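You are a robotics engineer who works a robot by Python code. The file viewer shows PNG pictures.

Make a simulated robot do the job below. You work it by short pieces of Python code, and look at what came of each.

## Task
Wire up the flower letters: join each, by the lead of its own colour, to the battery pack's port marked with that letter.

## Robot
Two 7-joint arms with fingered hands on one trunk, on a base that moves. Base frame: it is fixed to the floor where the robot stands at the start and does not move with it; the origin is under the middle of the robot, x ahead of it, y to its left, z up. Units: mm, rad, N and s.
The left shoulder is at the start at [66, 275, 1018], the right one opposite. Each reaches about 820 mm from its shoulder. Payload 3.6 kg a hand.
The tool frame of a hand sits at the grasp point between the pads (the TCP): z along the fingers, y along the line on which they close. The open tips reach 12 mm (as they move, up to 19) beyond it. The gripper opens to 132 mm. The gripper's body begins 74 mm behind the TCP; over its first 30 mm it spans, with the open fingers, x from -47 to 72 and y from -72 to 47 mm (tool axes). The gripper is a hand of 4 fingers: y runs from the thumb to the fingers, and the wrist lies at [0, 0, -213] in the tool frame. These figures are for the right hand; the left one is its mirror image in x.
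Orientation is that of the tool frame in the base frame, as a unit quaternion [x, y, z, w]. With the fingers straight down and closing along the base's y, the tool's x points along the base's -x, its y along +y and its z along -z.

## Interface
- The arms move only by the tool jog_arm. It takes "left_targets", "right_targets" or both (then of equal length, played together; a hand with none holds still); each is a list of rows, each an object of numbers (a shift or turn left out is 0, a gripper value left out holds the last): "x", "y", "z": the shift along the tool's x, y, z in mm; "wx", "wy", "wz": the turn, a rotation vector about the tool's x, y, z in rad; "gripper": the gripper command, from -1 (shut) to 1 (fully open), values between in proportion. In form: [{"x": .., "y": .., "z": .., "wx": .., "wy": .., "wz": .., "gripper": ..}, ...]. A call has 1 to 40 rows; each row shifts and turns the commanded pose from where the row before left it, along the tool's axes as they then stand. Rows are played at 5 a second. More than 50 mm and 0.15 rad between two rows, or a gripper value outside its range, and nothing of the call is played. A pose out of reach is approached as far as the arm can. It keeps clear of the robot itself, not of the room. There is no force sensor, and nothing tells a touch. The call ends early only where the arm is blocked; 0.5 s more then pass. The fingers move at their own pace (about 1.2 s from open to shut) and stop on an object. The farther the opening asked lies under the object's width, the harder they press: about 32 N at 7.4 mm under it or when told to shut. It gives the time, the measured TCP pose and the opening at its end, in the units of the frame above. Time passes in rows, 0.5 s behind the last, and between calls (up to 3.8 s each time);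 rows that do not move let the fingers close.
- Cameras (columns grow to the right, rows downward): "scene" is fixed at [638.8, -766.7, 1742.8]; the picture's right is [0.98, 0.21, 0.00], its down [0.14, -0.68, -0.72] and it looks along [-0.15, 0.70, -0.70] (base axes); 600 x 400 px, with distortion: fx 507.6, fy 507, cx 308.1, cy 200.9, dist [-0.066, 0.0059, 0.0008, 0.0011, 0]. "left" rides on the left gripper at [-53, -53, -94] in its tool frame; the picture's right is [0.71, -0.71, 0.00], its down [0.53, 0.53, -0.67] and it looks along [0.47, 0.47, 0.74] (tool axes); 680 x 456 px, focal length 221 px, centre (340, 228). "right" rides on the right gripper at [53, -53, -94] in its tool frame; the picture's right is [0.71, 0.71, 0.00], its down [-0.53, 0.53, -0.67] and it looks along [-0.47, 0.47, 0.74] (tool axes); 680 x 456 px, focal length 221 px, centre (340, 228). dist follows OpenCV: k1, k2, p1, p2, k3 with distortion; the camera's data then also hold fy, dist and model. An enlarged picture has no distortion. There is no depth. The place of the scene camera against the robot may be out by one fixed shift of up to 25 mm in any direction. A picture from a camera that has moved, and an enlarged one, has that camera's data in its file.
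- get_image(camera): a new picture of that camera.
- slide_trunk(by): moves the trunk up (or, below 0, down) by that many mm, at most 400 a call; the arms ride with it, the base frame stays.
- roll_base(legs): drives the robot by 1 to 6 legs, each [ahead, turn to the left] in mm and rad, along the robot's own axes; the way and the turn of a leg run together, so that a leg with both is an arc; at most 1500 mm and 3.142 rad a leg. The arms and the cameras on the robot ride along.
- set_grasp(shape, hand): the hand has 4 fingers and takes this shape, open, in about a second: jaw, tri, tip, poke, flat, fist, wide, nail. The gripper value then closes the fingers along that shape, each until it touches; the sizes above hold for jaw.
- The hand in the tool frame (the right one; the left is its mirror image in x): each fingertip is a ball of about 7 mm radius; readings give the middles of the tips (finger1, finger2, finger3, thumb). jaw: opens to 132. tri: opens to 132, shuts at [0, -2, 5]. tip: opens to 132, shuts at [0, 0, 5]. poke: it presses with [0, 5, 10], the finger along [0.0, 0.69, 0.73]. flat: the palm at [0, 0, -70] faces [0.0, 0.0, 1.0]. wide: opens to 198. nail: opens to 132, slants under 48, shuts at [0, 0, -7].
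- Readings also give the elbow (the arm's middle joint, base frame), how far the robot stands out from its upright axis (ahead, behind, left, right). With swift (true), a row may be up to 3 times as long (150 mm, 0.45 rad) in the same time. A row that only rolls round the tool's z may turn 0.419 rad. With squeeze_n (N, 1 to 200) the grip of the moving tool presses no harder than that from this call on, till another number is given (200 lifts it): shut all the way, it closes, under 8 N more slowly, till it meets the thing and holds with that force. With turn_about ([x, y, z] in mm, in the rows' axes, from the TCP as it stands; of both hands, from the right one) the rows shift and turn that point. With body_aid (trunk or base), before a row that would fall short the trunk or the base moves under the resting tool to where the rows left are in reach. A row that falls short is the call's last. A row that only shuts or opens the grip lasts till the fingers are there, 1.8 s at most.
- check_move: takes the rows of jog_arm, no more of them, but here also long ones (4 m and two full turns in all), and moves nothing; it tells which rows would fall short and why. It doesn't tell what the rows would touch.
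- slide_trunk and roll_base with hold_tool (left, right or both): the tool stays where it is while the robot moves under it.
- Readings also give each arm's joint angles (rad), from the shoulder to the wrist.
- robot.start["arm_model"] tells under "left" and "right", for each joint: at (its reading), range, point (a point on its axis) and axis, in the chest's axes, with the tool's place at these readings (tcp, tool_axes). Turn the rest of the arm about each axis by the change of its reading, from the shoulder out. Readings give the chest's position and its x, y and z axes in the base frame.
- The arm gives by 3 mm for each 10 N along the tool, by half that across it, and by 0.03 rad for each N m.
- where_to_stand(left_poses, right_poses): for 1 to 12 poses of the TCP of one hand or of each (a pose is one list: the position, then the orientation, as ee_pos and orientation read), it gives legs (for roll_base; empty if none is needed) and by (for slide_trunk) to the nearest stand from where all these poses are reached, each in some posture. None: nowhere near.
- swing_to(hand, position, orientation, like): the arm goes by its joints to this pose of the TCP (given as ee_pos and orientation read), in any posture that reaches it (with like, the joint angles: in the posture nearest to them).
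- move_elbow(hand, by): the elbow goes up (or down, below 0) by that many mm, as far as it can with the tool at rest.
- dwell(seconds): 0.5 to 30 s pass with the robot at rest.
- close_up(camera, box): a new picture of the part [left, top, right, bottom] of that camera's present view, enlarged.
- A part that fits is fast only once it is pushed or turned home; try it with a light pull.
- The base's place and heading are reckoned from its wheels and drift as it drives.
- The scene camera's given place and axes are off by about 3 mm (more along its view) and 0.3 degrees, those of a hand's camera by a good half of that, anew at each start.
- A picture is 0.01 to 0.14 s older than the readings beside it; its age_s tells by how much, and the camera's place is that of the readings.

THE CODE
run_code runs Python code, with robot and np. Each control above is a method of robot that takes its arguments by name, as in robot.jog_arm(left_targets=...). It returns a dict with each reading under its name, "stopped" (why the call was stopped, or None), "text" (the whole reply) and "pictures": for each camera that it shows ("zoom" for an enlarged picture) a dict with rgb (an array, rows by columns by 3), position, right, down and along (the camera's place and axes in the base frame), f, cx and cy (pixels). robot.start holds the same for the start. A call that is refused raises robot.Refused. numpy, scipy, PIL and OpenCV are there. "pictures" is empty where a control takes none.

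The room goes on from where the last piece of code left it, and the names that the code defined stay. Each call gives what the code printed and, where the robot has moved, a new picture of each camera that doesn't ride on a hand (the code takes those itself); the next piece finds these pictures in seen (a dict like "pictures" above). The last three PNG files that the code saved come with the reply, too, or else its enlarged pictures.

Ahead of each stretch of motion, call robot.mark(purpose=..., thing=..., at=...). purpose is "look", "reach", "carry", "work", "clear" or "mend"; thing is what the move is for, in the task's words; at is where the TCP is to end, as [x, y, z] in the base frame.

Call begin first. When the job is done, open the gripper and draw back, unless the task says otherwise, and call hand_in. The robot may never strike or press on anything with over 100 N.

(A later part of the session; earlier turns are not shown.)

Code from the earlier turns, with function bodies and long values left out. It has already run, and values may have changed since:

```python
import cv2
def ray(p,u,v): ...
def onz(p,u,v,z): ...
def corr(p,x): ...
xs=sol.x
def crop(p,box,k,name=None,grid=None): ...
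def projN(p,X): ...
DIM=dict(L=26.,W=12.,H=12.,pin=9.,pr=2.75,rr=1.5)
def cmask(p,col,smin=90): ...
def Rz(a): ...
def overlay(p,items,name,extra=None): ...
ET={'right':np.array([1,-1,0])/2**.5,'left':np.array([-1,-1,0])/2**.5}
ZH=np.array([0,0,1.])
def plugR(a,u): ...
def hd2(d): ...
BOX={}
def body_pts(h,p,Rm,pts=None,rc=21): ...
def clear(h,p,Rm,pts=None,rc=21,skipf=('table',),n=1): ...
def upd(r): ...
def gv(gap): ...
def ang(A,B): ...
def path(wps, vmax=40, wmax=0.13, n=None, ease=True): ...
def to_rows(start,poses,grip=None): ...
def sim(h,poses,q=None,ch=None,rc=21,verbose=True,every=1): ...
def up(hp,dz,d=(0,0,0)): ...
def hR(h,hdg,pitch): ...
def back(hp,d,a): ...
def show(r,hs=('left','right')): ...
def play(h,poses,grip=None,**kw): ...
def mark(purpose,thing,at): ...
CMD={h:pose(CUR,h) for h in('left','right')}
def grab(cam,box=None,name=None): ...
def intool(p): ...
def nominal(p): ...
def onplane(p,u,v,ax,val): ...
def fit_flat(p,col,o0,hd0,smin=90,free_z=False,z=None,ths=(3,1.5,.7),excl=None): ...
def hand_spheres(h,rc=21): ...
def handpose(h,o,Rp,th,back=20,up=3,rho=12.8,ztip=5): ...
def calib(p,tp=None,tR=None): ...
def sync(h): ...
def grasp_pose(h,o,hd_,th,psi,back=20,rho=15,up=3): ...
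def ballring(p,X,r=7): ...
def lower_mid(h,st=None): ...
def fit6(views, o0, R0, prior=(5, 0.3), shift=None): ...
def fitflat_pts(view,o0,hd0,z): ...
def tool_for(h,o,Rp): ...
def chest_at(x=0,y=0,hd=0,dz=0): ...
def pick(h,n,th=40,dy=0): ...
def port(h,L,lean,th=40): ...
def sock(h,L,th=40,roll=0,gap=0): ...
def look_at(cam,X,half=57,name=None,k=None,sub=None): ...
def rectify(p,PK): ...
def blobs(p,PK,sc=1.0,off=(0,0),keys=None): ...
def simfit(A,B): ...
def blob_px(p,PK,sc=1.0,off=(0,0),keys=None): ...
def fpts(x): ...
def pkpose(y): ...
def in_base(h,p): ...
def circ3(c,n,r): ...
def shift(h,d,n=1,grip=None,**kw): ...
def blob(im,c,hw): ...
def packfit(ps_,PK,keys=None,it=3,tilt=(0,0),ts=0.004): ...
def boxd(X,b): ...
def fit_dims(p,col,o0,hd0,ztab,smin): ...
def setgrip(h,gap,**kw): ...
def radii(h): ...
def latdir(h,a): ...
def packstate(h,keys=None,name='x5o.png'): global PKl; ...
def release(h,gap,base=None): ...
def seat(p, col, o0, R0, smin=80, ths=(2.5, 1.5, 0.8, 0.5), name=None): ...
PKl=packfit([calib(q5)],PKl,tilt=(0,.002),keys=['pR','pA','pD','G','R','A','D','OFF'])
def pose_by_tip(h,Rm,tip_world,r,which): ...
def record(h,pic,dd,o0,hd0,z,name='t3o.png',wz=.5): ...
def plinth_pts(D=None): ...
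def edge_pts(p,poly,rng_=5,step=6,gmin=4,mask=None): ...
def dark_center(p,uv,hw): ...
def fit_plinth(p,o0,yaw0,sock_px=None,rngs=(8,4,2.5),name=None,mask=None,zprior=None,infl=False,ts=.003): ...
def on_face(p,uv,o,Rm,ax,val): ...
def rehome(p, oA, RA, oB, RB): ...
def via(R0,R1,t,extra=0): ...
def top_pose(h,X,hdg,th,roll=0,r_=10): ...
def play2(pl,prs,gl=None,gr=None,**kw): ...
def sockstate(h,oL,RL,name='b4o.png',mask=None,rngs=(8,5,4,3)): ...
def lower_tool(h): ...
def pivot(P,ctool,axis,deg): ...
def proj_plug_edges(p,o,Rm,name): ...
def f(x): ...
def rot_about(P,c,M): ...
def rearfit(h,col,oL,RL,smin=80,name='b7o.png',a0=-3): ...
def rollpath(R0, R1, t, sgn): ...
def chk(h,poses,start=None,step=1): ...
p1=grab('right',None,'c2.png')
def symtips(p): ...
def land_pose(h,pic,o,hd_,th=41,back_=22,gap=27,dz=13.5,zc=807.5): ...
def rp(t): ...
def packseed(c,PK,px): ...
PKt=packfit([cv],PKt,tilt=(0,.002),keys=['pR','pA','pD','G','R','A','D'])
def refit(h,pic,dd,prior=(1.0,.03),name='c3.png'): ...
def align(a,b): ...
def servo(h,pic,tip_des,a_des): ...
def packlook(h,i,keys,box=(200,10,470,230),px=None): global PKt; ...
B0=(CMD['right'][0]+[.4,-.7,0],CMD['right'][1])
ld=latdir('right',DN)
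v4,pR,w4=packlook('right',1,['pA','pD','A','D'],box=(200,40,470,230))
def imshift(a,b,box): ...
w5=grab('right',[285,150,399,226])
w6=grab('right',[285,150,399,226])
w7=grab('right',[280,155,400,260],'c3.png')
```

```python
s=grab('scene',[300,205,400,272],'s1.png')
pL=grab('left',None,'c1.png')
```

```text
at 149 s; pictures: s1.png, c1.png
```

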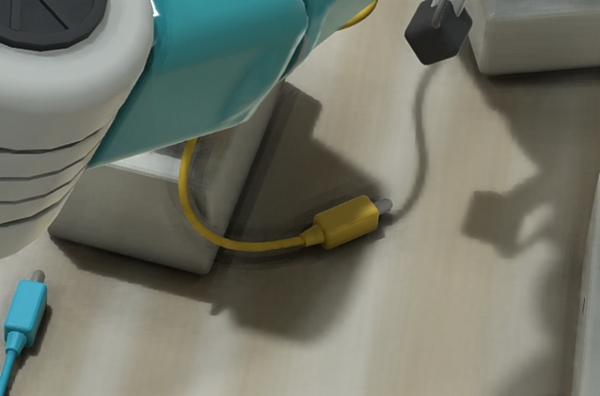

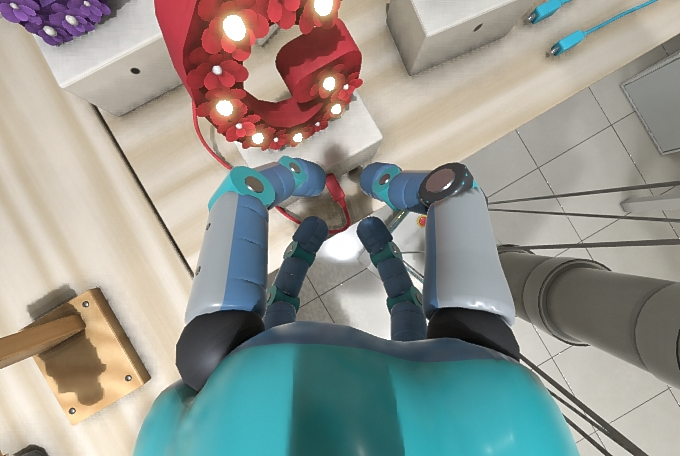

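```python
s=grab('scene',[336,230,372,254]); cs=corr(s,xs)
X0=onz(cs,385,190,807.5); print(X0)
s_=crop(s,(0,0,600,400),1.5,'s1.png')
# current offset scene->odom from the yellow plug I picked: scene said (640.1,13.5), hand camera (639.5,11)
m=cmask(s,'yellow',100); print(m.sum(), np.argwhere(m).mean(0))
```

```text
[595.36  52.29 807.5 ]
23020 [224.93 285.04]
at 149 s; pictures: s1.png
```

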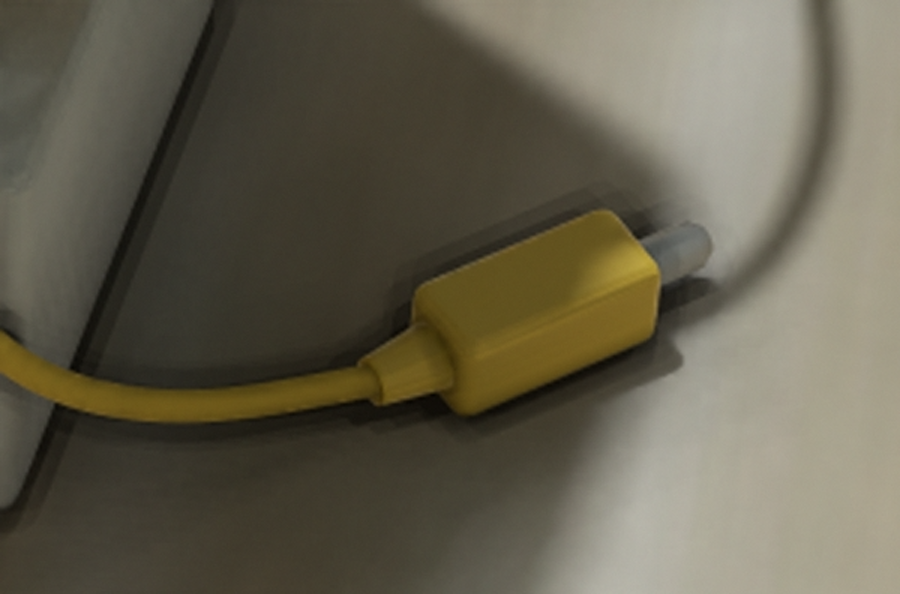

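```python
oA,hA,e,n=fit_flat(cs,'yellow',onz(cs,420,178,807.1),np.radians(45),smin=120,z=807.1); print(oA,np.degrees(hA),e,n)
overlay(cs,[(oA,Rz(hA),DIM)],'s1.png')
oA2=oA+[-.5,-2.5,.4]
for psi in(0,8,15,22):
  for th in (41,50):
    P=grasp_pose('right',oA2,hA,th,psi,back=21,rho=14.5,up=1.5); print(psi,th,P[0],clear('right',*P,rc=20.5,n=3))
```

```text
[600.82  56.13 807.1 ] 41.487389629364046 0.14295293015559848 191
0 41 [588.89  43.52 823.22] [(-25.0, 'Rp', 'finger'), (-15.7, 'Rl', 'finger'), (49.8, 'table', 'palm')]
0 50 [590.5   44.95 822.15] [(-23.7, 'Rp', 'finger'), (-19.9, 'Rl', 'palm'), (60.0, 'table', 'palm')]
8 41 [588.32  44.08 823.22] [(-20.6, 'Rp', 'finger'), (-12.3, 'Rl', 'finger'), (49.8, 'table', 'palm')]
8 50 [589.72  45.72 822.15] [(-21.0, 'Rp', 'finger'), (-12.0, 'Rl', 'palm'), (60.0, 'table', 'palm')]
15 41 [587.76  44.5  823.22] [(-18.2, 'Rp', 'finger'), (-7.2, 'Rl', 'finger'), (49.8, 'table', 'palm')]
15 50 [588.95  46.3  822.15] [(-17.0, 'Rp', 'finger'), (-6.9, 'Rl', 'finger'), (60.0, 'table', 'palm')]
22 41 [587.15  44.85 823.22] [(-15.0, 'Rp', 'finger'), (-4.0, 'Rl', 'finger'), (49.8, 'table', 'palm')]
22 50 [588.11  46.78 822.15] [(-14.2, 'Rp', 'finger'), (-3.2, 'Rl', 'finger'), (60.0, 'table', 'palm')]
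at 149 s; pictures: s1.png
```

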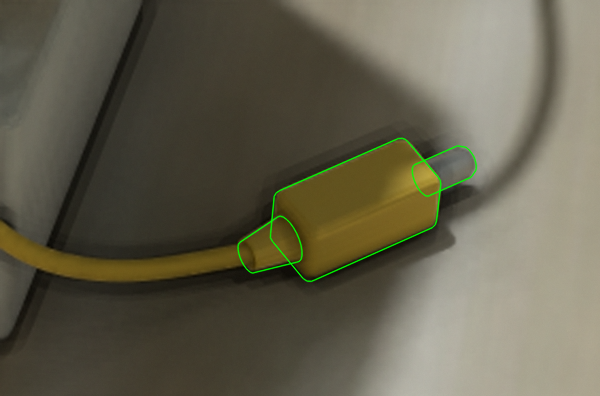

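```python
for psi in(30,35,40,45):
  for th in (35,41,50):
    P=grasp_pose('right',oA2,hA,th,psi,back=19,rho=14.5,up=1.5); print(psi,th,P[0],clear('right',*P,rc=20.5,n=2))
BOX['plugR']=(np.array([647.5,231,866.]),np.eye(3),np.array([7,7,25.]))
C0=CMD['right']; Lk=(np.array([612,18,915.]),hR('right',80,45))
def rp(t): return rollpath(C0[1],Lk[1],t,-1)[0]
W=[C0,(C0[0]+[-1,-14,14],C0[1]),(np.array([638,178,905.]),rp(.05)),(np.array([628,135,950.]),rp(.35)),(np.array([620,70,955.]),rp(.75)),Lk]
pc=path(W); print(len(pc),np.degrees(rollpath(C0[1],Lk[1],1,-1)[1])); sim('right',pc,rc=19.5,every=2); r=chk('right',pc)
```

```text
30 35 [587.43  45.05 823.75] [(-9.4, 'Rp', 'finger'), (2.7, 'Rl', 'finger')]
30 41 [587.91  46.49 823.22] [(-9.3, 'Rp', 'finger'), (2.5, 'Rl', 'finger')]
30 50 [588.6   48.53 822.15] [(-8.8, 'Rp', 'finger'), (2.4, 'Rl', 'finger')]
35 35 [587.08  45.15 823.75] [(-4.8, 'Rp', 'finger'), (7.1, 'Rl', 'finger')]
35 41 [587.43  46.62 823.22] [(-5.3, 'Rp', 'finger'), (6.7, 'Rl', 'finger')]
35 50 [587.93  48.72 822.15] [(-5.8, 'Rp', 'finger'), (6.0, 'Rl', 'finger')]
40 35 [586.71  45.22 823.75] [(-0.1, 'Rp', 'finger'), (9.3, 'Rl', 'finger')]
40 41 [586.94  46.72 823.22] [(-0.7, 'Rp', 'finger'), (9.5, 'Rl', 'finger')]
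40 50 [587.26  48.85 822.15] [(-1.9, 'Rp', 'finger'), (9.8, 'Rl', 'finger')]
45 35 [586.35  45.26 823.75] [(4.6, 'Rp', 'finger'), (9.9, 'Rl', 'finger')]
45 41 [586.44  46.77 823.22] [(3.9, 'Rp', 'finger'), (9.5, 'Rl', 'finger')]
45 50 [586.57  48.92 822.15] [(2.4, 'Rp', 'finger'), (8.9, 'Rl', 'finger')]
28 -185.53836116333494
0 [642.47 206.16 868.61] err 0.000 mar 0.79 self 198 elb [ 486. -176. 1090.] (0.5, 'plugR', 'finger') [1.2, 0.38, -1.2, 0.97, 1.6, -0.74, -1.13]
2 [637.47 175.47 907.87] err 0.000 mar 0.95 self 222 elb [ 500. -221. 1111.] (34.4, 'plugR', 'finger') [1.22, 0.55, -1.21, 1.22, 1.56, -0.77, -1.19]
4 [634.07 160.63 926.42] err 0.000 mar 1.03 self 232 elb [ 504. -242. 1122.] (44.7, 'Rl', 'finger') [1.23, 0.63, -1.21, 1.32, 1.55, -0.77, -1.38]
6 [631.58 151.15 939.17] err 0.000 mar 1.07 self 238 elb [ 505. -255. 1129.] (33.9, 'Rl', 'finger') [1.23, 0.67, -1.2, 1.39, 1.54, -0.78, -1.6]
8 [629.47 142.69 947.25] err 0.000 mar 1.08 self 243 elb [ 506. -266. 1134.] (20.1, 'Al', 'camera') [1.23, 0.71, -1.2, 1.44, 1.54, -0.77, -1.84]
10 [627.31 130.7  950.66] err 0.000 mar 0.93 self 249 elb [ 505. -280. 1137.] (11.9, 'Al', 'camera') [1.22, 0.76, -1.2, 1.49, 1.54, -0.77, -2.08]
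12 [625.61 118.3  952.31] err 0.000 mar 0.68 self 254 elb [ 504. -293. 1139.] (15.2, 'Al', 'camera') [1.21, 0.8, -1.2, 1.54, 1.53, -0.76, -2.32]
14 [624.24 106.44 953.51] err 0.000 mar 0.43 self 259 elb [ 502. -305. 1141.] (27.0, 'Al', 'camera') [1.2, 0.84, -1.2, 1.58, 1.53, -0.75, -2.57]
16 [622.92  94.26 954.36] err 0.000 mar 0.18 self 264 elb [ 500. -318. 1143.] (32.4, 'Rl', 'finger') [1.19, 0.88, -1.2, 1.62, 1.53, -0.73, -2.83]
18 [621.41  81.04 954.87] err 0.018 mar 0.00 self 270 elb [ 502. -327. 1181.] (27.6, 'Rl', 'finger') [1.32, 0.96, -1.42, 1.69, 1.57, -0.57, -3.0]
20 [619.47  66.18 954.59] err 0.125 mar 0.00 self 270 elb [ 492. -342. 1260.] (25.8, 'Rl', 'finger') [1.62, 1.08, -1.84, 1.79, 1.45, -0.29, -3.0]
22 [617.11  50.16 946.1 ] err 0.000 mar 0.03 self 211 elb [ 486. -233. 1330.] (26.8, 'Rl', 'finger') [1.99, 0.75, -2.53, 1.72, 1.25, 0.31, -2.72]
24 [614.5   33.52 930.86] err 0.000 mar 0.00 self 230 elb [ 493. -266. 1309.] (32.4, 'Rl', 'finger') [1.9, 0.85, -2.43, 1.75, 1.16, 0.23, -3.0]
26 [612.34  20.09 917.11] err 0.000 mar 0.00 self 251 elb [ 497. -302. 1281.] (39.5, 'Rl', 'finger') [1.77, 0.96, -2.28, 1.76, 0.83, 0.13, -3.0]
27 [612.  18. 915.] err 0.000 mar 0.00 self 253 elb [ 497. -306. 1278.] (38.3, 'Rl', 'finger') [1.75, 0.97, -2.26, 1.77, 0.78, 0.12, -3.0]
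right hand would fall short: row 19, 20, 21, 22, 23, 24, 25, 26 (row 19: joint 7 at its end (1 is at the shoulder); short by 3.0 mm and 0.052 rad; another posture of the arm reaches the last pose; with body_aid the robot looks for a place from which the rows are in reach)
right fingertips at the last pose, as now bent (base frame): [[627.0, 27.0, 923.0], [624.0, 9.0, 904.0], [596.0, 13.0, 903.0], [601.0, 31.0, 922.0]]
at 149 s; pictures: scene
```

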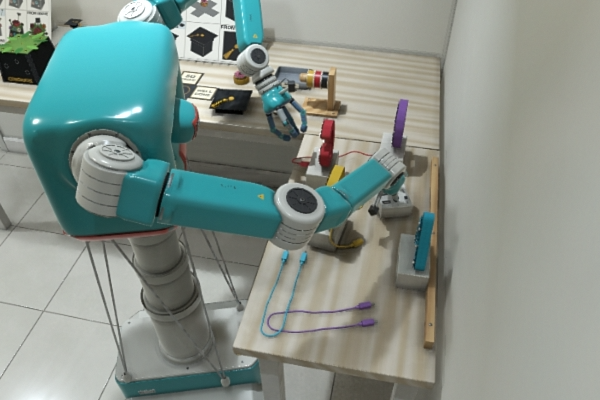

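```python
zt=C0[1][:,2]; camr=calib(w7)['right']
pc=[(C0[0]-6*zt-1.2*camr,C0[1]),(C0[0]-20*zt-1.5*camr,C0[1]),(C0[0]-45*zt-1.5*camr,C0[1]),(C0[0]-70*zt-1.5*camr,C0[1]),(C0[0]-80*zt-1.5*camr,C0[1])]
print([clear('right',*P,rc=19.5) for P in pc])
play('right',pc,[None,gv(29),None,None,None])
g4=grab('right',None,'c2.png'); w7=grab('right',[280,155,400,260],'c3.png'); s=grab('scene',[280,160,420,272],'s1.png')
```

```text
[(-1.3, 'pack', 'finger'), (0.1, 'plugR', 'finger'), (14.7, 'plugR', 'finger'), (37.8, 'plugR', 'finger'), (45.0, 'Rl', 'finger')]
5 rows; off [-2.08 -1.32  4.01] rot mrad [-0.03  2.09 -1.83]
stopped: None t 150.3
right [637.7, 164.0, 922.3] [-0.247, 0.905, 0.324, 0.122] gap 28.8 
  tips [[21.4, 0.4, 6.4], [0.3, 21.6, 5.0], [-20.8, -0.4, 5.0], [-0.1, -21.1, 4.9]] 
  q [1.241, 0.613, -1.218, 1.288, 1.585, -0.78, -0.962] elbow [506.1, -234.0, 1120.2]
chest [70.1, 3.3, 1177.8] [0.9412, 0.3373, -0.0204] [64.3, 2.1, 0.342]
at 150 s; pictures: scene, c2.png, c3.png, s1.png
```

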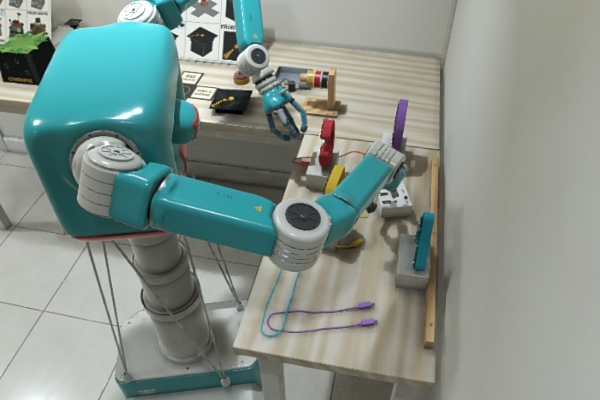

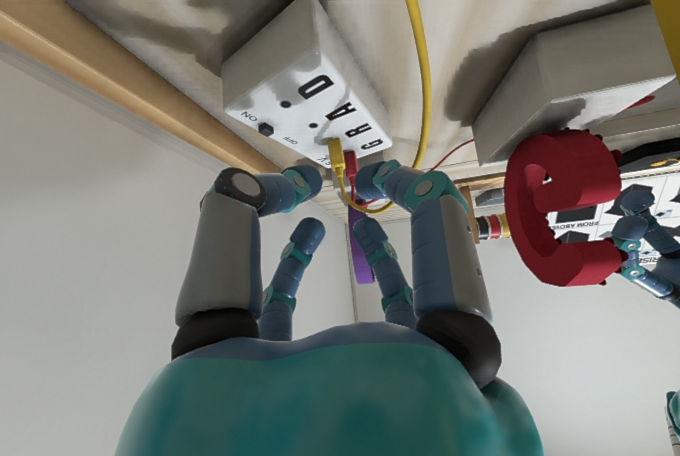

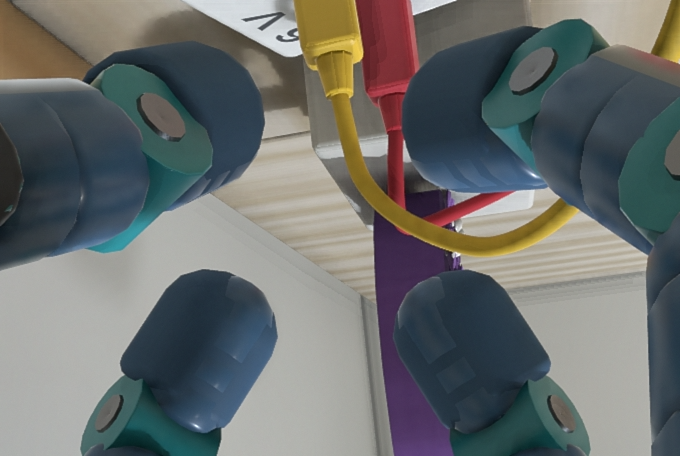

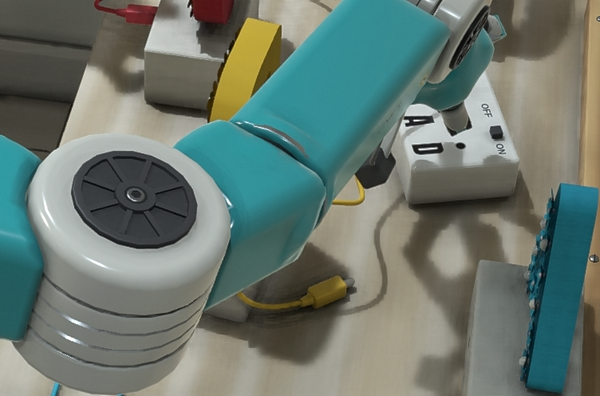

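```python
v4=grab('right',[240,50,420,200]); cv=calib(v4)
PKt=packseed(cv,PKt,{'pD':((286-240+.5)*v4['f']/221,(104-50+.5)*v4['f']/221),'pA':((314-240+.5)*v4['f']/221,(125.5-50+.5)*v4['f']/221)}) if False else PKt
print(v4['f'],v4['cx'],v4['cy'],v4['rgb'].shape)
PKt=packfit([cv],(np.array([638.5,259,841.]),PKl[1]),tilt=(0,.002),keys=['pA','pD','G','R','A','D','OFF'])
pR=PKt[0]+30*PKt[1][:,0]
w=grab('right',[300,120,390,185]); cw=calib(w)
seat(cw,'yellow',pR,plugR([0,0,-1],hd2(-110)),smin=110,name='c3.png')
overlay(cv,[],'c2.png',[circ3(PKt[0]+30*j*PKt[1][:,0]+[0,0,.4],ZH,3.3) for j in range(4)])
s=grab('scene',[336,230,372,254]); cs=corr(s,xs)
oA,hA,e,n=fit_flat(cs,'yellow',oA,hA,smin=120,z=807.1,ths=(5,3,1.5,.7)); print(oA,np.degrees(hA),e,n)
overlay(cs,[(oA,Rz(hA),DIM)],'s1.png')
```

```text
673.0 370.4 541.1 (456, 680, 3)
packfit [['pA', 'pD', 'G', 'R', 'A', 'D', 'OFF']] cost 4.5 G [639.25, 259.1, 841.11] tilt [0.3 1.6]
gap 0.81 roll -7 res 0.28 n 251
[600.83  56.07 807.1 ] 41.32336907165858 0.1408849285024149 193
at 150 s; pictures: c3.png, c2.png, s1.png
```

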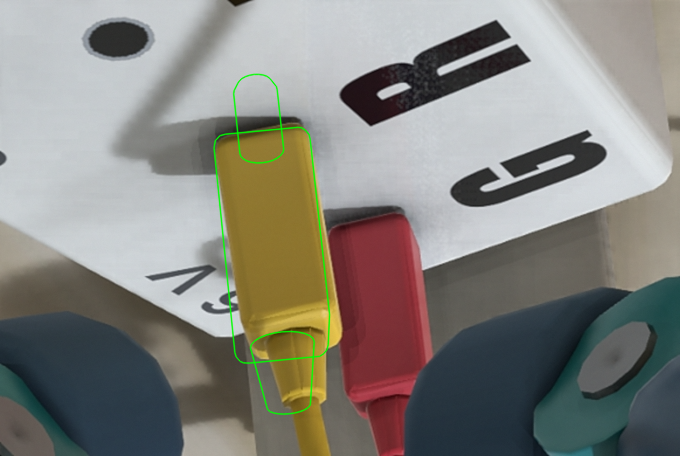

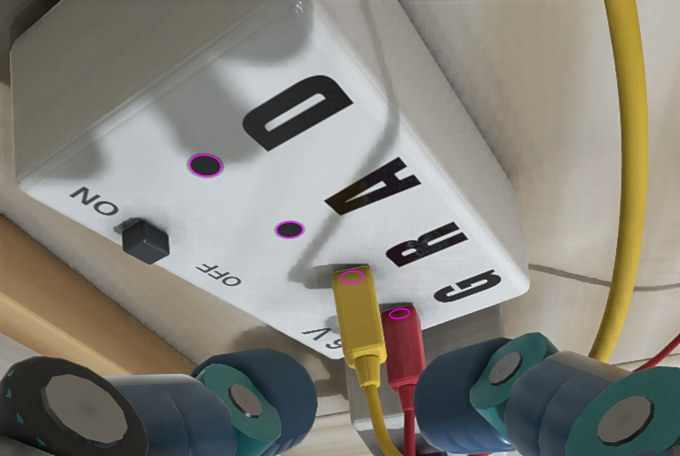

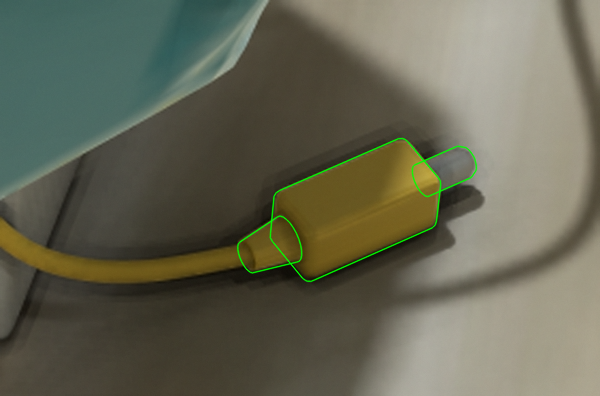

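```python
oA2=oA+[-.5,-2.5,.4]
for th in (55,62,70,78,85):
  print(th,[(psi,bk,clear('right',*grasp_pose('right',oA2,hA,th,psi,back=bk,rho=14.5,up=1.0),rc=20.5)[:2]) for psi in(0,15,25) for bk in(16,21)])
# where is R's plinth now, by the earlier wide picture of the right camera?
for nm,oo,yw in(('R',np.array([478.1,77.,839.5]),-7),('A',np.array([690.,-5,839.5]),1)):
    fit_plinth(calib(p1),oo,np.radians(yw),None,rngs=(8,5,3),name='c%s.png'%nm,zprior=840)
```

```text
55 [(0, 16, (-18.5, 'Rp')), (0, 21, (-21.7, 'Rp')), (15, 16, (-13.4, 'Rp')), (15, 21, (-16.7, 'Rp')), (25, 16, (-9.0, 'Rp')), (25, 21, (-12.3, 'Rp'))]
62 [(0, 16, (-16.1, 'Rl')), (0, 21, (-17.7, 'Rp')), (15, 16, (-11.6, 'Rp')), (15, 21, (-15.0, 'Rp')), (25, 16, (-8.1, 'Rp')), (25, 21, (-11.4, 'Rp'))]
70 [(0, 16, (-11.6, 'Rp')), (0, 21, (-14.9, 'Rp')), (15, 16, (-9.8, 'Rp')), (15, 21, (-13.1, 'Rp')), (25, 16, (-6.9, 'Rp')), (25, 21, (-10.3, 'Rp'))]
78 [(0, 16, (-8.5, 'Rp')), (0, 21, (-11.8, 'Rp')), (15, 16, (-7.7, 'Rp')), (15, 21, (-11.0, 'Rp')), (25, 16, (-5.6, 'Rp')), (25, 21, (-8.9, 'Rp'))]
85 [(0, 16, (-5.5, 'Rp')), (0, 21, (-8.8, 'Rp')), (15, 16, (-5.7, 'Rp')), (15, 21, (-9.0, 'Rp')), (25, 16, (-4.3, 'Rp')), (25, 21, (-7.6, 'Rp'))]
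plinth [475.29, 77.88, 839.99] yaw -8.82 tilt [0.23 0.07] infl -0.00 n 62 med res 0.39
plinth [687.42, -5.11, 840.0] yaw -0.47 tilt [0.03 0.15] infl -0.00 n 30 med res 0.47
at 150 s; pictures: cR.png, cA.png
```

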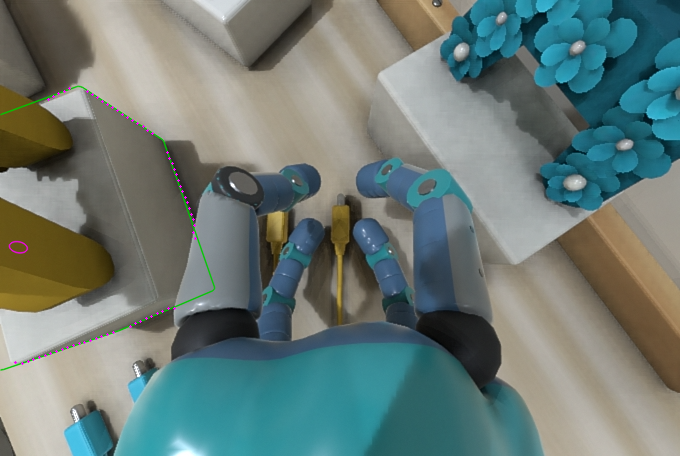

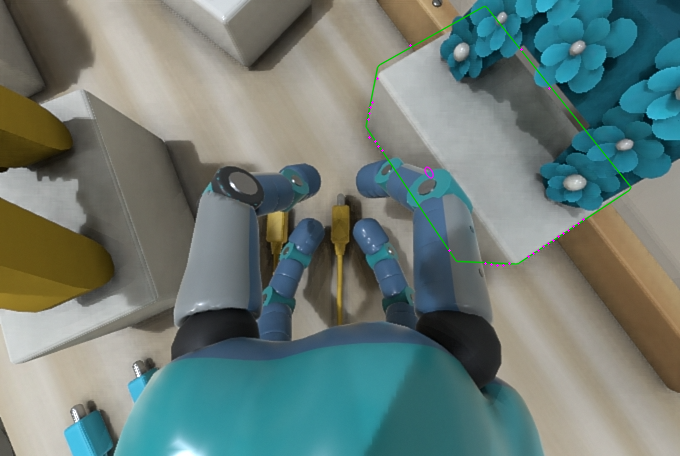

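```python
def setbox(nm,o,yaw):
    Rm=Rz(np.radians(yaw)); BOX[nm+'p']=(np.r_[(o+35*Rm[:,0])[:2],829.],Rm,BOX[nm+'p'][2]); b=BOX[nm+'l']; BOX[nm+'l']=(np.r_[(o+43*Rm[:,0])[:2],922.],Rm)+tuple(b[2:])
setbox('R',np.array([476,77.9,839.5]),-8.3); setbox('A',np.array([688,-5,839.5]),0)
s=grab('scene',[300,170,400,260],'s1.png'); cs=corr(s,xs); print(s['rgb'].shape)
g4=grab('right'); cg=calib(g4); m=cmask(g4,'yellow',110)
ms=cmask(s,'yellow',110)
for v in range(2,165,12):
    us=np.nonzero(m[v,395:440])[0]
    if len(us)==0: continue
    u=395+us.mean(); o,d=ray(cg,u,v); t=np.arange(20,260,.5); X=o+t[:,None]*d; uv=np.round(projN(cs,X+[1,2.5,0])).astype(int)
    ok=(uv[:,0]>=0)&(uv[:,0]<ms.shape[1])&(uv[:,1]>=0)&(uv[:,1]<ms.shape[0]); hit=np.zeros(len(t),bool); hit[ok]=ms[uv[ok,1],uv[ok,0]]>0
    dep=221*3.6/len(us); print(v,round(u),len(us),'by width',(o+d*dep/(d@cg['along'])).round(),'hit',X[hit].mean(0).round() if hit.any() else None)
```

```text
(396, 600, 3)
2 412 12 by width [598. 110. 872.] hit None
14 414 11 by width [596. 116. 870.] hit None
26 417 11 by width [596. 117. 874.] hit None
38 420 10 by width [593. 124. 871.] hit None
50 422 10 by width [593. 125. 875.] hit None
62 424 9 by width [590. 134. 872.] hit None
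74 426 8 by width [588. 145. 868.] hit None
86 426 8 by width [588. 146. 873.] hit None
98 426 8 by width [589. 147. 879.] hit None
110 426 8 by width [589. 147. 884.] hit None
122 426 8 by width [590. 148. 889.] hit None
134 424 7 by width [588. 163. 887.] hit None
146 422 7 by width [590. 163. 893.] hit None
158 418 6 by width [589. 183. 891.] hit None
at 150 s; pictures: s1.png
```

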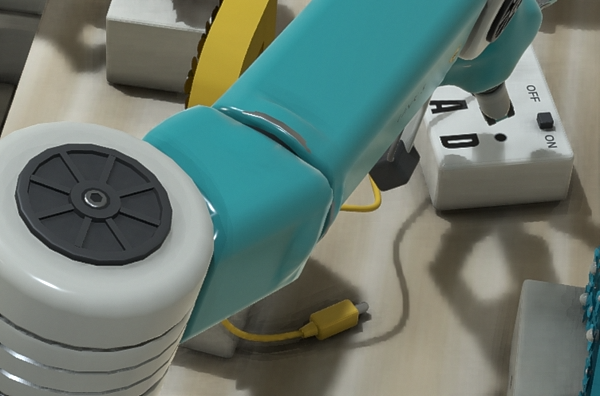

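```python
oA2=oA+[-1.3,-2.8,.4]; hA2=hA-np.radians(.7)
def sc2odom(X): return X+np.array([-1.6+.012*(X[1]-13),-2.8,0])
print('apex',onz(cs,378,203,865),onz(cs,340,208,862))
s0=grab('scene',[300,205,400,272]); c0=corr(s0,xs)
cab=[sc2odom(onz(c0,300,242,807.5)),sc2odom(onz(c0,260,247,809)),sc2odom(onz(c0,225,243,814)),sc2odom(onz(c0,195,222,826)),sc2odom(onz(c0,182,185,842)),sc2odom(onz(c0,192,142,858)),sc2odom(onz(cs,340,208,862)),sc2odom(onz(cs,378,203,865)),np.array([596,116,870.]),np.array([589,147,878.]),np.array([590,183,891.])]
cab=np.array(cab); print(cab.round())
CB=np.concatenate([np.linspace(a,b,8) for a,b in zip(cab[:-1],cab[1:])])
def cabd(h,P,rc):
    X,rad,k=body_pts(h,*P,None,rc); D=np.linalg.norm(X[:,None]-CB[None],axis=2)-rad[:,None]-1.8; return round(float(D[:,:40].min()),1),round(float(D[:,40:].min()),1)
res=[]
for psi in (0,15,30,45,55,65,135,150,165,180,195):
  row=[]
  for th in (45,60,75,88):
    for bk in ((8,15) if psi<90 else (8,16)):
      P=grasp_pose('right',oA2,hA2,th,psi,back=bk,rho=14.5,up=1.0); c=clear('right',*P,rc=20.5)
      row.append((th,bk,c[0],cabd('right',P,20.5)))
  print(psi,row)
```

```text
apex [606.19  85.45 865.  ] [586.18  80.2  862.  ]
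[[573.  30. 808.]
 [558.  22. 809.]
 [544.  17. 814.]
 [531.  15. 826.]
 [525.  20. 842.]
 [527.  29. 858.]
 [585.  77. 862.]
 [605.  83. 865.]
 [596. 116. 870.]
 [589. 147. 878.]
 [590. 183. 891.]]
0 [(45, 8, -19.2, (-5.2, -5.9)), (45, 15, -20.5, (-9.4, -7.8)), (60, 8, -17.5, (6.0, -5.7)), (60, 15, -16.2, (-0.5, -7.2)), (75, 8, -2.3, (18.2, -8.9)), (75, 15, -6.9, (13.6, -6.1)), (88, 8, 3.2, (19.3, -7.9)), (88, 15, -1.4, (14.4, -9.0))]
15 [(45, 8, -9.7, (2.7, -6.3)), (45, 15, -12.7, (-3.5, -5.3)), (60, 8, -4.4, (7.6, -1.9)), (60, 15, -9.0, (3.4, -1.6)), (75, 8, -1.0, (14.0, -2.7)), (75, 15, -5.6, (10.1, -4.1)), (88, 8, 2.7, (15.2, -5.1)), (88, 15, -1.9, (11.4, -6.5))]
30 [(45, 8, 0.6, (-0.4, -6.5)), (45, 15, -4.0, (-4.4, -4.3)), (60, 8, 1.7, (5.5, -0.4)), (60, 15, -2.9, (3.6, 0.2)), (75, 8, 3.2, (8.2, 5.3)), (75, 15, -1.4, (5.6, 5.2)), (88, 8, 4.8, (10.2, -0.0)), (88, 15, 0.2, (6.9, 1.2))]
45 [(45, 8, 10.8, (-4.4, -4.7)), (45, 15, 6.2, (-5.4, -7.7)), (60, 8, 9.3, (-1.3, -1.1)), (60, 15, 5.6, (-3.1, -0.2)), (75, 8, 5.8, (2.3, 6.3)), (75, 15, 1.3, (0.6, 6.3)), (88, 8, 4.9, (5.2, 8.2)), (88, 15, 0.3, (2.4, 3.9))]
55 [(45, 8, 11.6, (-8.3, -6.5)), (45, 15, 7.2, (-9.5, -4.1)), (60, 8, 7.1, (-4.5, -1.4)), (60, 15, 3.0, (-5.6, -2.4)), (75, 8, 0.8, (-0.5, 5.4)), (75, 15, -3.6, (-2.3, 0.8)), (88, 8, -2.1, (2.2, 4.2)), (88, 15, -6.7, (-0.5, -2.1))]
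65 [(45, 8, 10.8, (-6.4, -2.3)), (45, 15, 6.2, (-8.5, -2.6)), (60, 8, 5.5, (-4.1, -4.6)), (60, 15, 1.0, (-6.7, -3.7)), (75, 8, -2.9, (-1.7, 0.4)), (75, 15, -6.8, (-4.6, -4.2)), (88, 8, -7.8, (-0.1, -2.4)), (88, 15, -12.4, (-2.8, -8.8))]
135 [(45, 8, -53.3, (10.2, -8.5)), (45, 16, -56.9, (4.1, -5.7)), (60, 8, -14.0, (7.5, -0.2)), (60, 16, -10.5, (4.1, -1.0)), (75, 8, -24.9, (2.3, 6.1)), (75, 16, -30.1, (0.3, 6.3)), (88, 8, -22.0, (-0.5, -1.9)), (88, 16, -26.5, (-3.4, -0.2))]
150 [(45, 8, -20.2, (12.5, -4.6)), (45, 16, -25.1, (8.0, -5.6)), (60, 8, -2.0, (6.1, 0.2)), (60, 16, -0.9, (5.6, -0.3)), (75, 8, -21.5, (-1.2, 1.5)), (75, 16, -26.7, (-1.7, -1.6)), (88, 8, -26.8, (-7.8, -8.8)), (88, 16, -23.0, (-8.0, -6.3))]
165 [(45, 8, 10.7, (14.2, -5.0)), (45, 16, 6.1, (11.6, -6.5)), (60, 8, 4.1, (8.0, -1.4)), (60, 16, -1.1, (8.4, -2.4)), (75, 8, -13.8, (1.7, -3.3)), (75, 16, -19.1, (2.7, -5.2)), (88, 8, -15.5, (-2.0, -9.5)), (88, 16, -16.7, (-0.2, -9.8))]
180 [(45, 8, 9.9, (17.5, -7.7)), (45, 16, 4.6, (14.9, -6.9)), (60, 8, 4.1, (11.9, -5.4)), (60, 16, -1.1, (10.5, -7.4)), (75, 8, -6.1, (7.3, -6.2)), (75, 16, -8.6, (5.1, -8.2)), (88, 8, -14.0, (4.8, -7.8)), (88, 16, -16.7, (0.7, -7.3))]
195 [(45, 8, 10.6, (14.7, -6.5)), (45, 16, 5.3, (12.4, -5.2)), (60, 8, 5.2, (7.8, -5.8)), (60, 16, -0.0, (6.4, -3.3)), (75, 8, -3.6, (0.8, -5.5)), (75, 16, -7.4, (-0.9, -5.0)), (88, 8, -8.8, (-3.8, -4.7)), (88, 16, -14.0, (-5.9, -6.0))]
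at 150 s; pictures: 416_zoom.png
```

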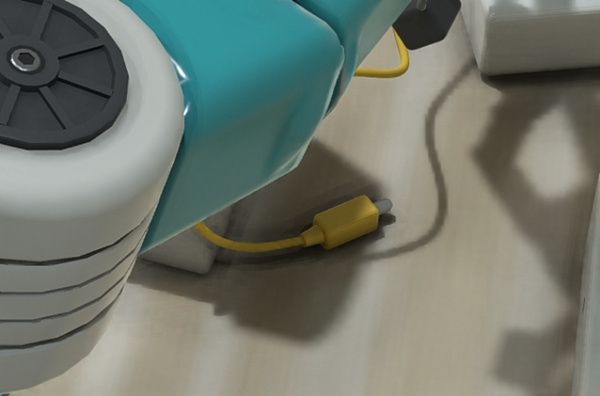

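```python
Pd=grasp_pose('right',oA2,hA2,72,33,back=11,rho=14.0,up=0.5)
for rl in (90,-90):
    Rm=Pd[1]@Rz(np.radians(rl)); print(rl,'camera dir',Rm@ET['right'],clear('right',Pd[0],Rm,rc=20,n=3),cabd('right',(Pd[0],Rm),20))
Pd=(Pd[0],Pd[1]@Rz(np.radians(90))); print(Pd[0])
C0=CMD['right']; Hd=up(Pd,24,(3,0,0))
def rp(t): return rollpath(C0[1],Hd[1],t,0)[0]
W=[C0,(np.array([622,110,925.]),rp(.35)),(np.array([606,58,905.]),rp(.85)),Hd]
pc=path(W); print(len(pc),np.degrees(rollpath(C0[1],Hd[1],1,0)[1])); sim('right',pc,rc=21,every=1); print([cabd('right',P,21) for P in pc]); r=chk('right',pc+[Pd])
```

```text
90 camera dir [ 0.96 -0.28  0.  ] [(2.2, 'Rp', 'finger'), (13.2, 'Rl', 'finger'), (29.7, 'Al', 'camera')] (4.9, 4.5)
-90 camera dir [-0.96  0.28  0.  ] [(-28.6, 'Rl', 'camera'), (2.2, 'Rp', 'finger'), (48.2, 'Ap', 'finger')] (4.9, 4.5)
[594.5   57.41 817.08]
15 -89.1491916217072
0 [638.05 160.   919.51] err 0.000 mar 1.02 self 231 elb [ 505. -237. 1121.] (45.7, 'Rl', 'finger') [1.24, 0.62, -1.22, 1.29, 1.58, -0.79, -1.01]
1 [634.67 149.55 921.54] err 0.000 mar 1.05 self 235 elb [ 507. -245. 1127.] (46.6, 'Rl', 'finger') [1.25, 0.65, -1.24, 1.34, 1.56, -0.8, -1.06]
2 [630.59 136.93 923.37] err 0.000 mar 1.09 self 240 elb [ 508. -256. 1133.] (44.6, 'Rl', 'finger') [1.26, 0.69, -1.25, 1.39, 1.54, -0.82, -1.14]
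3 [626.73 124.91 924.48] err 0.000 mar 1.07 self 244 elb [ 508. -264. 1139.] (34.8, 'Rl', 'finger') [1.26, 0.72, -1.27, 1.44, 1.53, -0.84, -1.22]
4 [623.16 113.68 924.97] err 0.000 mar 1.03 self 247 elb [ 509. -271. 1144.] (28.9, 'Rl', 'finger') [1.27, 0.75, -1.28, 1.48, 1.52, -0.86, -1.32]
5 [620.05 103.12 924.81] err 0.000 mar 1.01 self 249 elb [ 509. -276. 1149.] (25.6, 'Rl', 'finger') [1.28, 0.77, -1.29, 1.5, 1.53, -0.9, -1.42]
6 [617.54  92.32 923.78] err 0.000 mar 0.99 self 252 elb [ 509. -280. 1154.] (23.5, 'Rl', 'finger') [1.29, 0.79, -1.3, 1.52, 1.53, -0.92, -1.53]
7 [615.37  81.93 921.86] err 0.000 mar 0.97 self 254 elb [ 509. -285. 1157.] (22.2, 'Rl', 'finger') [1.3, 0.8, -1.32, 1.55, 1.53, -0.95, -1.64]
8 [613.31  72.61 919.02] err 0.000 mar 0.95 self 255 elb [ 509. -288. 1160.] (21.4, 'Rl', 'finger') [1.3, 0.82, -1.33, 1.57, 1.52, -0.97, -1.74]
9 [611.12  65.   915.17] err 0.000 mar 0.93 self 256 elb [ 509. -291. 1163.] (20.8, 'Rl', 'finger') [1.31, 0.83, -1.35, 1.58, 1.5, -0.98, -1.84]
10 [608.58  59.82 910.18] err 0.000 mar 0.91 self 256 elb [ 509. -291. 1164.] (20.1, 'Rl', 'finger') [1.32, 0.83, -1.37, 1.6, 1.49, -0.99, -1.93]
11 [605.4   57.91 903.17] err 0.000 mar 0.91 self 255 elb [ 509. -288. 1164.] (18.9, 'Rl', 'finger') [1.32, 0.82, -1.39, 1.61, 1.46, -1.0, -2.03]
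12 [601.19  57.52 873.26] err 0.000 mar 0.88 self 251 elb [ 509. -280. 1151.] (17.2, 'Rl', 'finger') [1.3, 0.78, -1.43, 1.58, 1.41, -0.98, -2.12]
13 [598.61  57.42 850.54] err 0.000 mar 0.82 self 248 elb [ 508. -273. 1140.] (12.5, 'Rp', 'finger') [1.27, 0.75, -1.46, 1.55, 1.39, -0.96, -2.18]
14 [597.5   57.41 841.08] err 0.000 mar 0.80 self 246 elb [ 507. -271. 1136.] (6.7, 'Rp', 'finger') [1.27, 0.74, -1.47, 1.54, 1.37, -0.95, -2.21]
[(103.3, 26.8), (109.5, 29.1), (105.4, 31.7), (99.0, 33.4), (95.1, 34.1), (93.9, 34.7), (91.2, 35.2), (89.4, 36.9), (83.0, 39.7), (72.9, 38.0), (63.8, 34.5), (54.7, 28.2), (34.3, 1.6), (20.6, -4.8), (16.7, 2.3)]
every row is in reach
right fingertips at the last pose, as now bent (base frame): [[605.0, 40.0, 808.0], [576.0, 49.0, 809.0], [584.0, 76.0, 819.0], [613.0, 67.0, 819.0]]
at 150 s; pictures: scene
```

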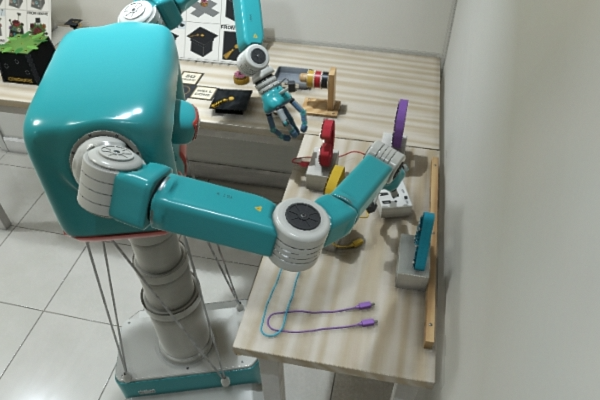

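```python
Hd=(np.array([599,36,862.]),Pd[1])
W=[C0,(np.array([622,105,925.]),rp(.35)),(np.array([607,42,905.]),rp(.85)),Hd]
pc=path(W); print(len(pc),[clear('right',*P,rc=21)[0] for P in pc]); print([cabd('right',P,21) for P in pc]); chk('right',pc)
mark('reach','free plug of the yellow lead (too near R to grip in line)',Pd[0])
play('right',pc,gv(28))
g4=grab('right',None,'c2.png'); w7=grab('right',[270,120,430,260],'c3.png')
```

```text
15 [45.7, 46.7, 44.4, 34.6, 29.6, 26.6, 24.8, 23.7, 23.2, 23.0, 22.8, 22.3, 21.3, 20.9, 20.1]
[(103.2, 26.9), (109.4, 29.2), (104.4, 31.9), (97.7, 33.5), (93.9, 34.4), (92.5, 35.2), (89.5, 36.6), (88.4, 40.2), (79.6, 42.1), (70.0, 41.5), (61.6, 39.8), (53.9, 36.3), (39.8, 21.2), (33.0, 9.8), (31.2, 4.9)]
every row is in reach
right fingertips at the last pose, as now bent (base frame): [[609.0, 19.0, 853.0], [581.0, 27.0, 854.0], [589.0, 54.0, 864.0], [617.0, 46.0, 864.0]]
15 rows; off [ 0.1 -1.4  0.5] rot mrad [-4.01 -4.71  4.42]
stopped: None t 153.8
right [599.1, 34.6, 862.5] [0.851, -0.502, -0.036, -0.151] gap 27.2 
  tips [[21.4, 0.4, 6.4], [-0.6, 19.9, 5.3], [-20.8, -0.4, 5.0], [0.4, -20.1, 4.8]] 
  q [1.267, 0.831, -1.429, 1.628, 1.384, -0.986, -2.215] elbow [507.4, -296.7, 1152.6]
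chest [70.1, 3.2, 1178.3] [0.9412, 0.3373, -0.0202] [64.3, 2.1, 0.342]
at 154 s; pictures: scene, c2.png, c3.png
```

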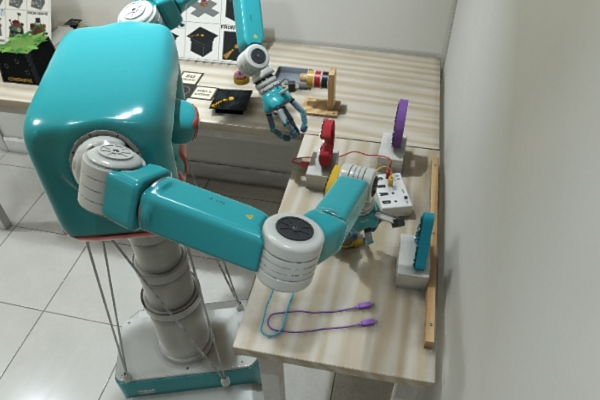

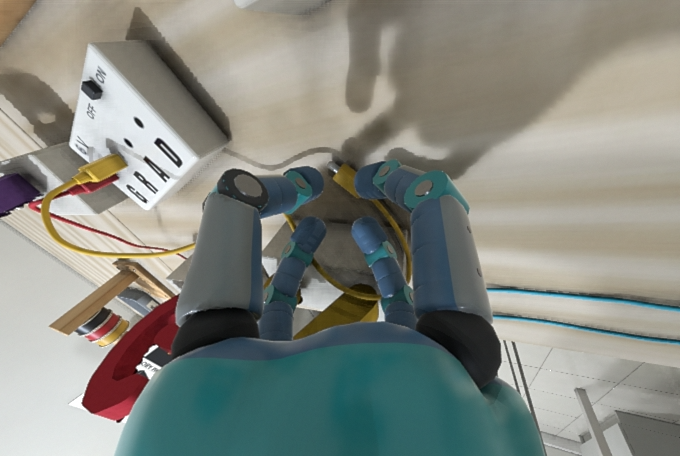

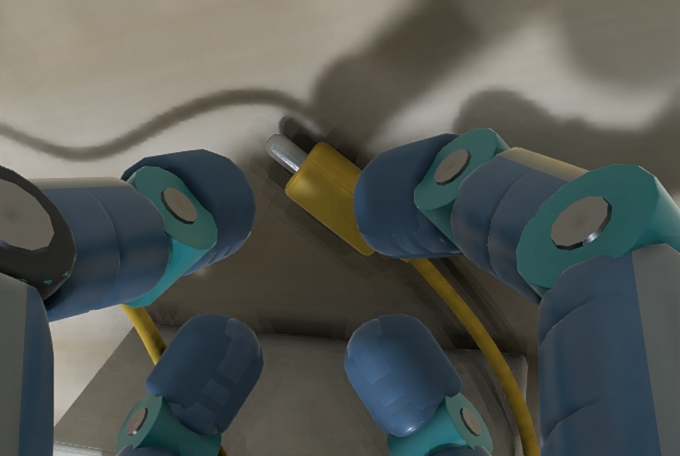

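```python
w7=grab('right',[270,120,430,260]); c=calib(w7)
ex=lambda Q:(Q[:,0]>352)&(Q[:,1]<245)&(Q[:,1]>168)
oA3,hA3,e,n=fit_flat(c,'yellow',oA2,hA2,smin=130,z=807.8,ths=(4,2,1,.7),excl=ex); print(oA3,np.degrees(hA3),e,n,oA2)
Rp_=BOX['Rp']; corners=[Rp_[0]+Rp_[1]@(np.array([35,sy*60,sz*27.5])) for sy,sz in((-1,-1),(1,-1),(1,1),(-1,1))]
overlay(c,[(oA3,Rz(hA3),DIM)],'c3.png',[np.array(corners)])
g4=grab('right'); overlay(calib(g4),[(oA3,Rz(hA3),DIM)],'c2.png',[np.array(corners),np.r_[cab,cab[::-1]]])
```

```text
[600.77  53.1  807.8 ] 43.08125037071368 0.2620670976940958 100 [599.53  53.27 807.5 ]
at 154 s; pictures: c3.png, c2.png
```

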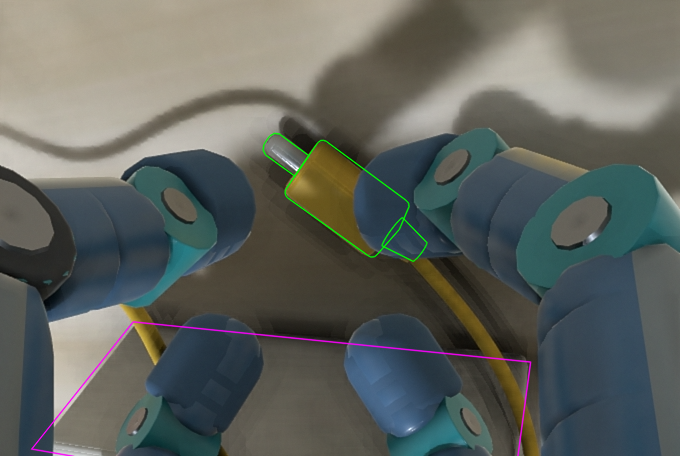

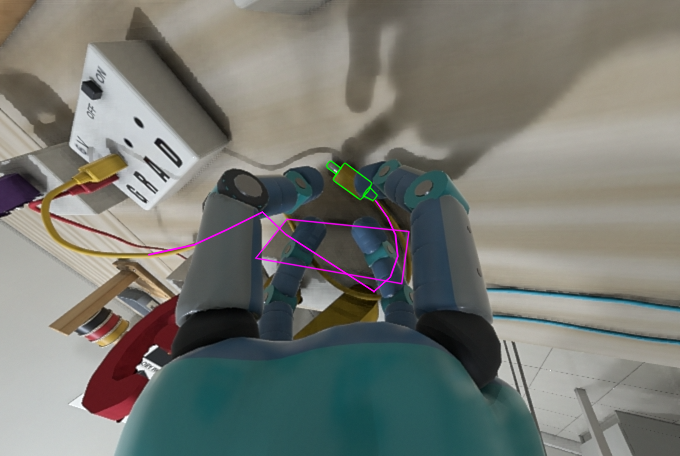

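```python
d_=CMD['right'][0]-w7['tp']; d_[2]=0
o_=np.r_[oA3[:2],807.5]; Pd=grasp_pose('right',o_,hA3,72,31,back=10,rho=16.3,up=1.5); Pd=(Pd[0]+d_*.5,Pd[1]@Rz(np.pi/2))
print(Pd[0],clear('right',*Pd,rc=23,n=2),cabd('right',Pd,23))
pc=path([CMD['right'],(Pd[0]+[2,-7,24],Pd[1]),(Pd[0]+[.3,-.5,10],Pd[1]),Pd],vmax=14); print(len(pc),[clear('right',*P,rc=23)[0] for P in pc],[cabd('right',P,23) for P in pc])
play('right',pc,gv(32))
w7=grab('right',[270,160,410,280]); c=calib(w7); overlay(c,[(oA3,Rz(hA3),DIM)],'c3.png'); g4=grab('right',None,'c2.png')
```

```text
[597.24  60.39 818.79] [(3.6, 'Rp', 'finger'), (14.6, 'Rl', 'finger')] (6.5, 6.7)
6 [17.3, 14.6, 8.0, 4.1, 3.7, 3.6] [(28.3, -0.4), (24.0, -4.6), (18.2, 0.7), (12.4, 6.6), (8.2, 7.0), (6.5, 6.7)]
6 rows; off [-0.34  0.21  2.21] rot mrad [ 0.57 -1.3   1.66]
stopped: None t 155.5
right [596.9, 60.6, 821.0] [0.852, -0.5, -0.039, -0.152] gap 30.9 
  tips [[23.2, -0.3, 6.1], [-0.1, 22.5, 5.5], [-22.3, -1.0, 5.1], [0.5, -21.8, 4.5]] 
  q [1.234, 0.709, -1.475, 1.497, 1.351, -0.923, -2.224] elbow [506.4, -268.0, 1123.0]
chest [70.0, 3.2, 1178.0] [0.9412, 0.3373, -0.0202] [64.3, 2.1, 0.342]
at 156 s; pictures: scene, c3.png, c2.png
```

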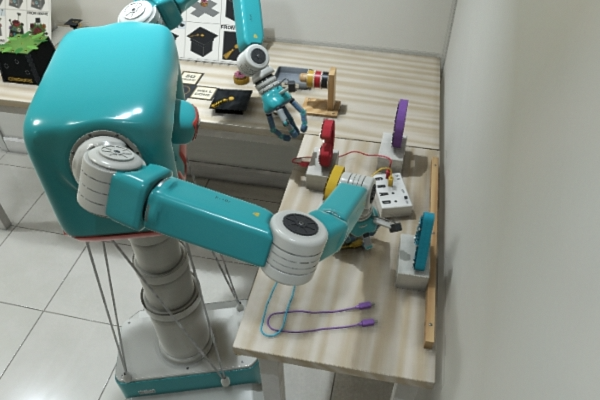

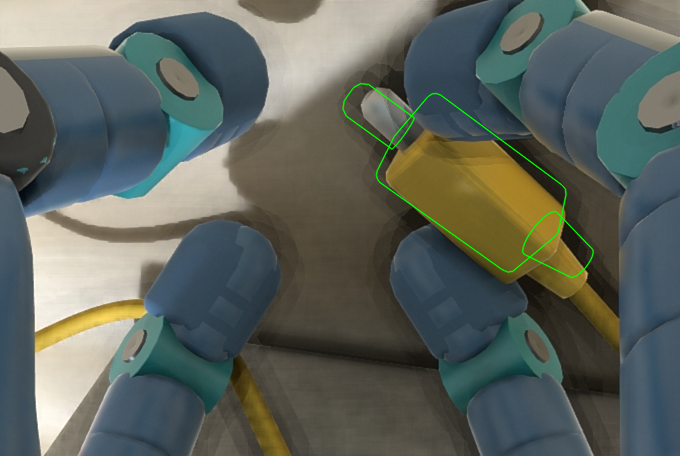

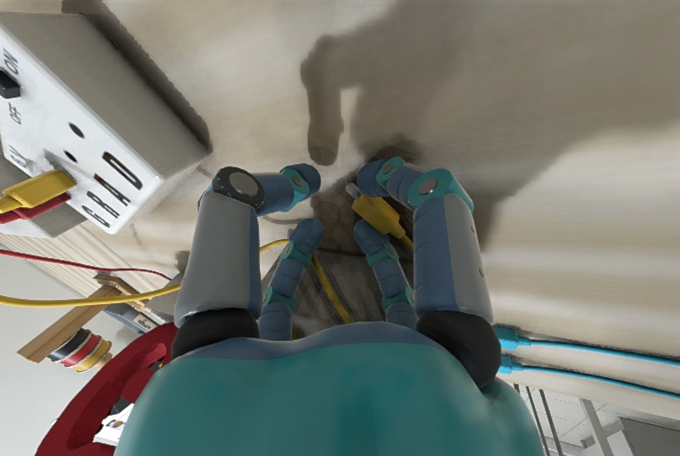

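```python
hdv=hd2(74); rt=hd2(-16)
P1=(CMD['right'][0]-6*hdv+2*rt+[0,0,.5],CMD['right'][1])
play('right',[P1,P1],[None,gv(10)],squeeze_n=8)
print(radii('right'))
w7=grab('right',[270,160,410,280],'c3.png'); g4=grab('right',None,'c2.png')
```

```text
2 rows; off [-0.11  0.83  1.41] rot mrad [ 0.57 -1.3   1.66]
stopped: None t 158.8
right [597.4, 54.9, 820.7] [0.852, -0.5, -0.039, -0.152] gap 12.4 
  tips [[14.0, -0.3, 5.5], [-0.7, 15.6, 5.6], [-5.1, -0.3, 1.0], [0.5, -8.4, 2.2]] 
  q [1.232, 0.726, -1.475, 1.517, 1.349, -0.922, -2.222] elbow [504.9, -269.9, 1123.5]
chest [70.1, 3.2, 1178.0] [0.9412, 0.3373, -0.0203] [64.3, 2.1, 0.342]
[14.0, 15.6, 5.1, 8.4]
at 159 s; pictures: scene, c3.png, c2.png
```

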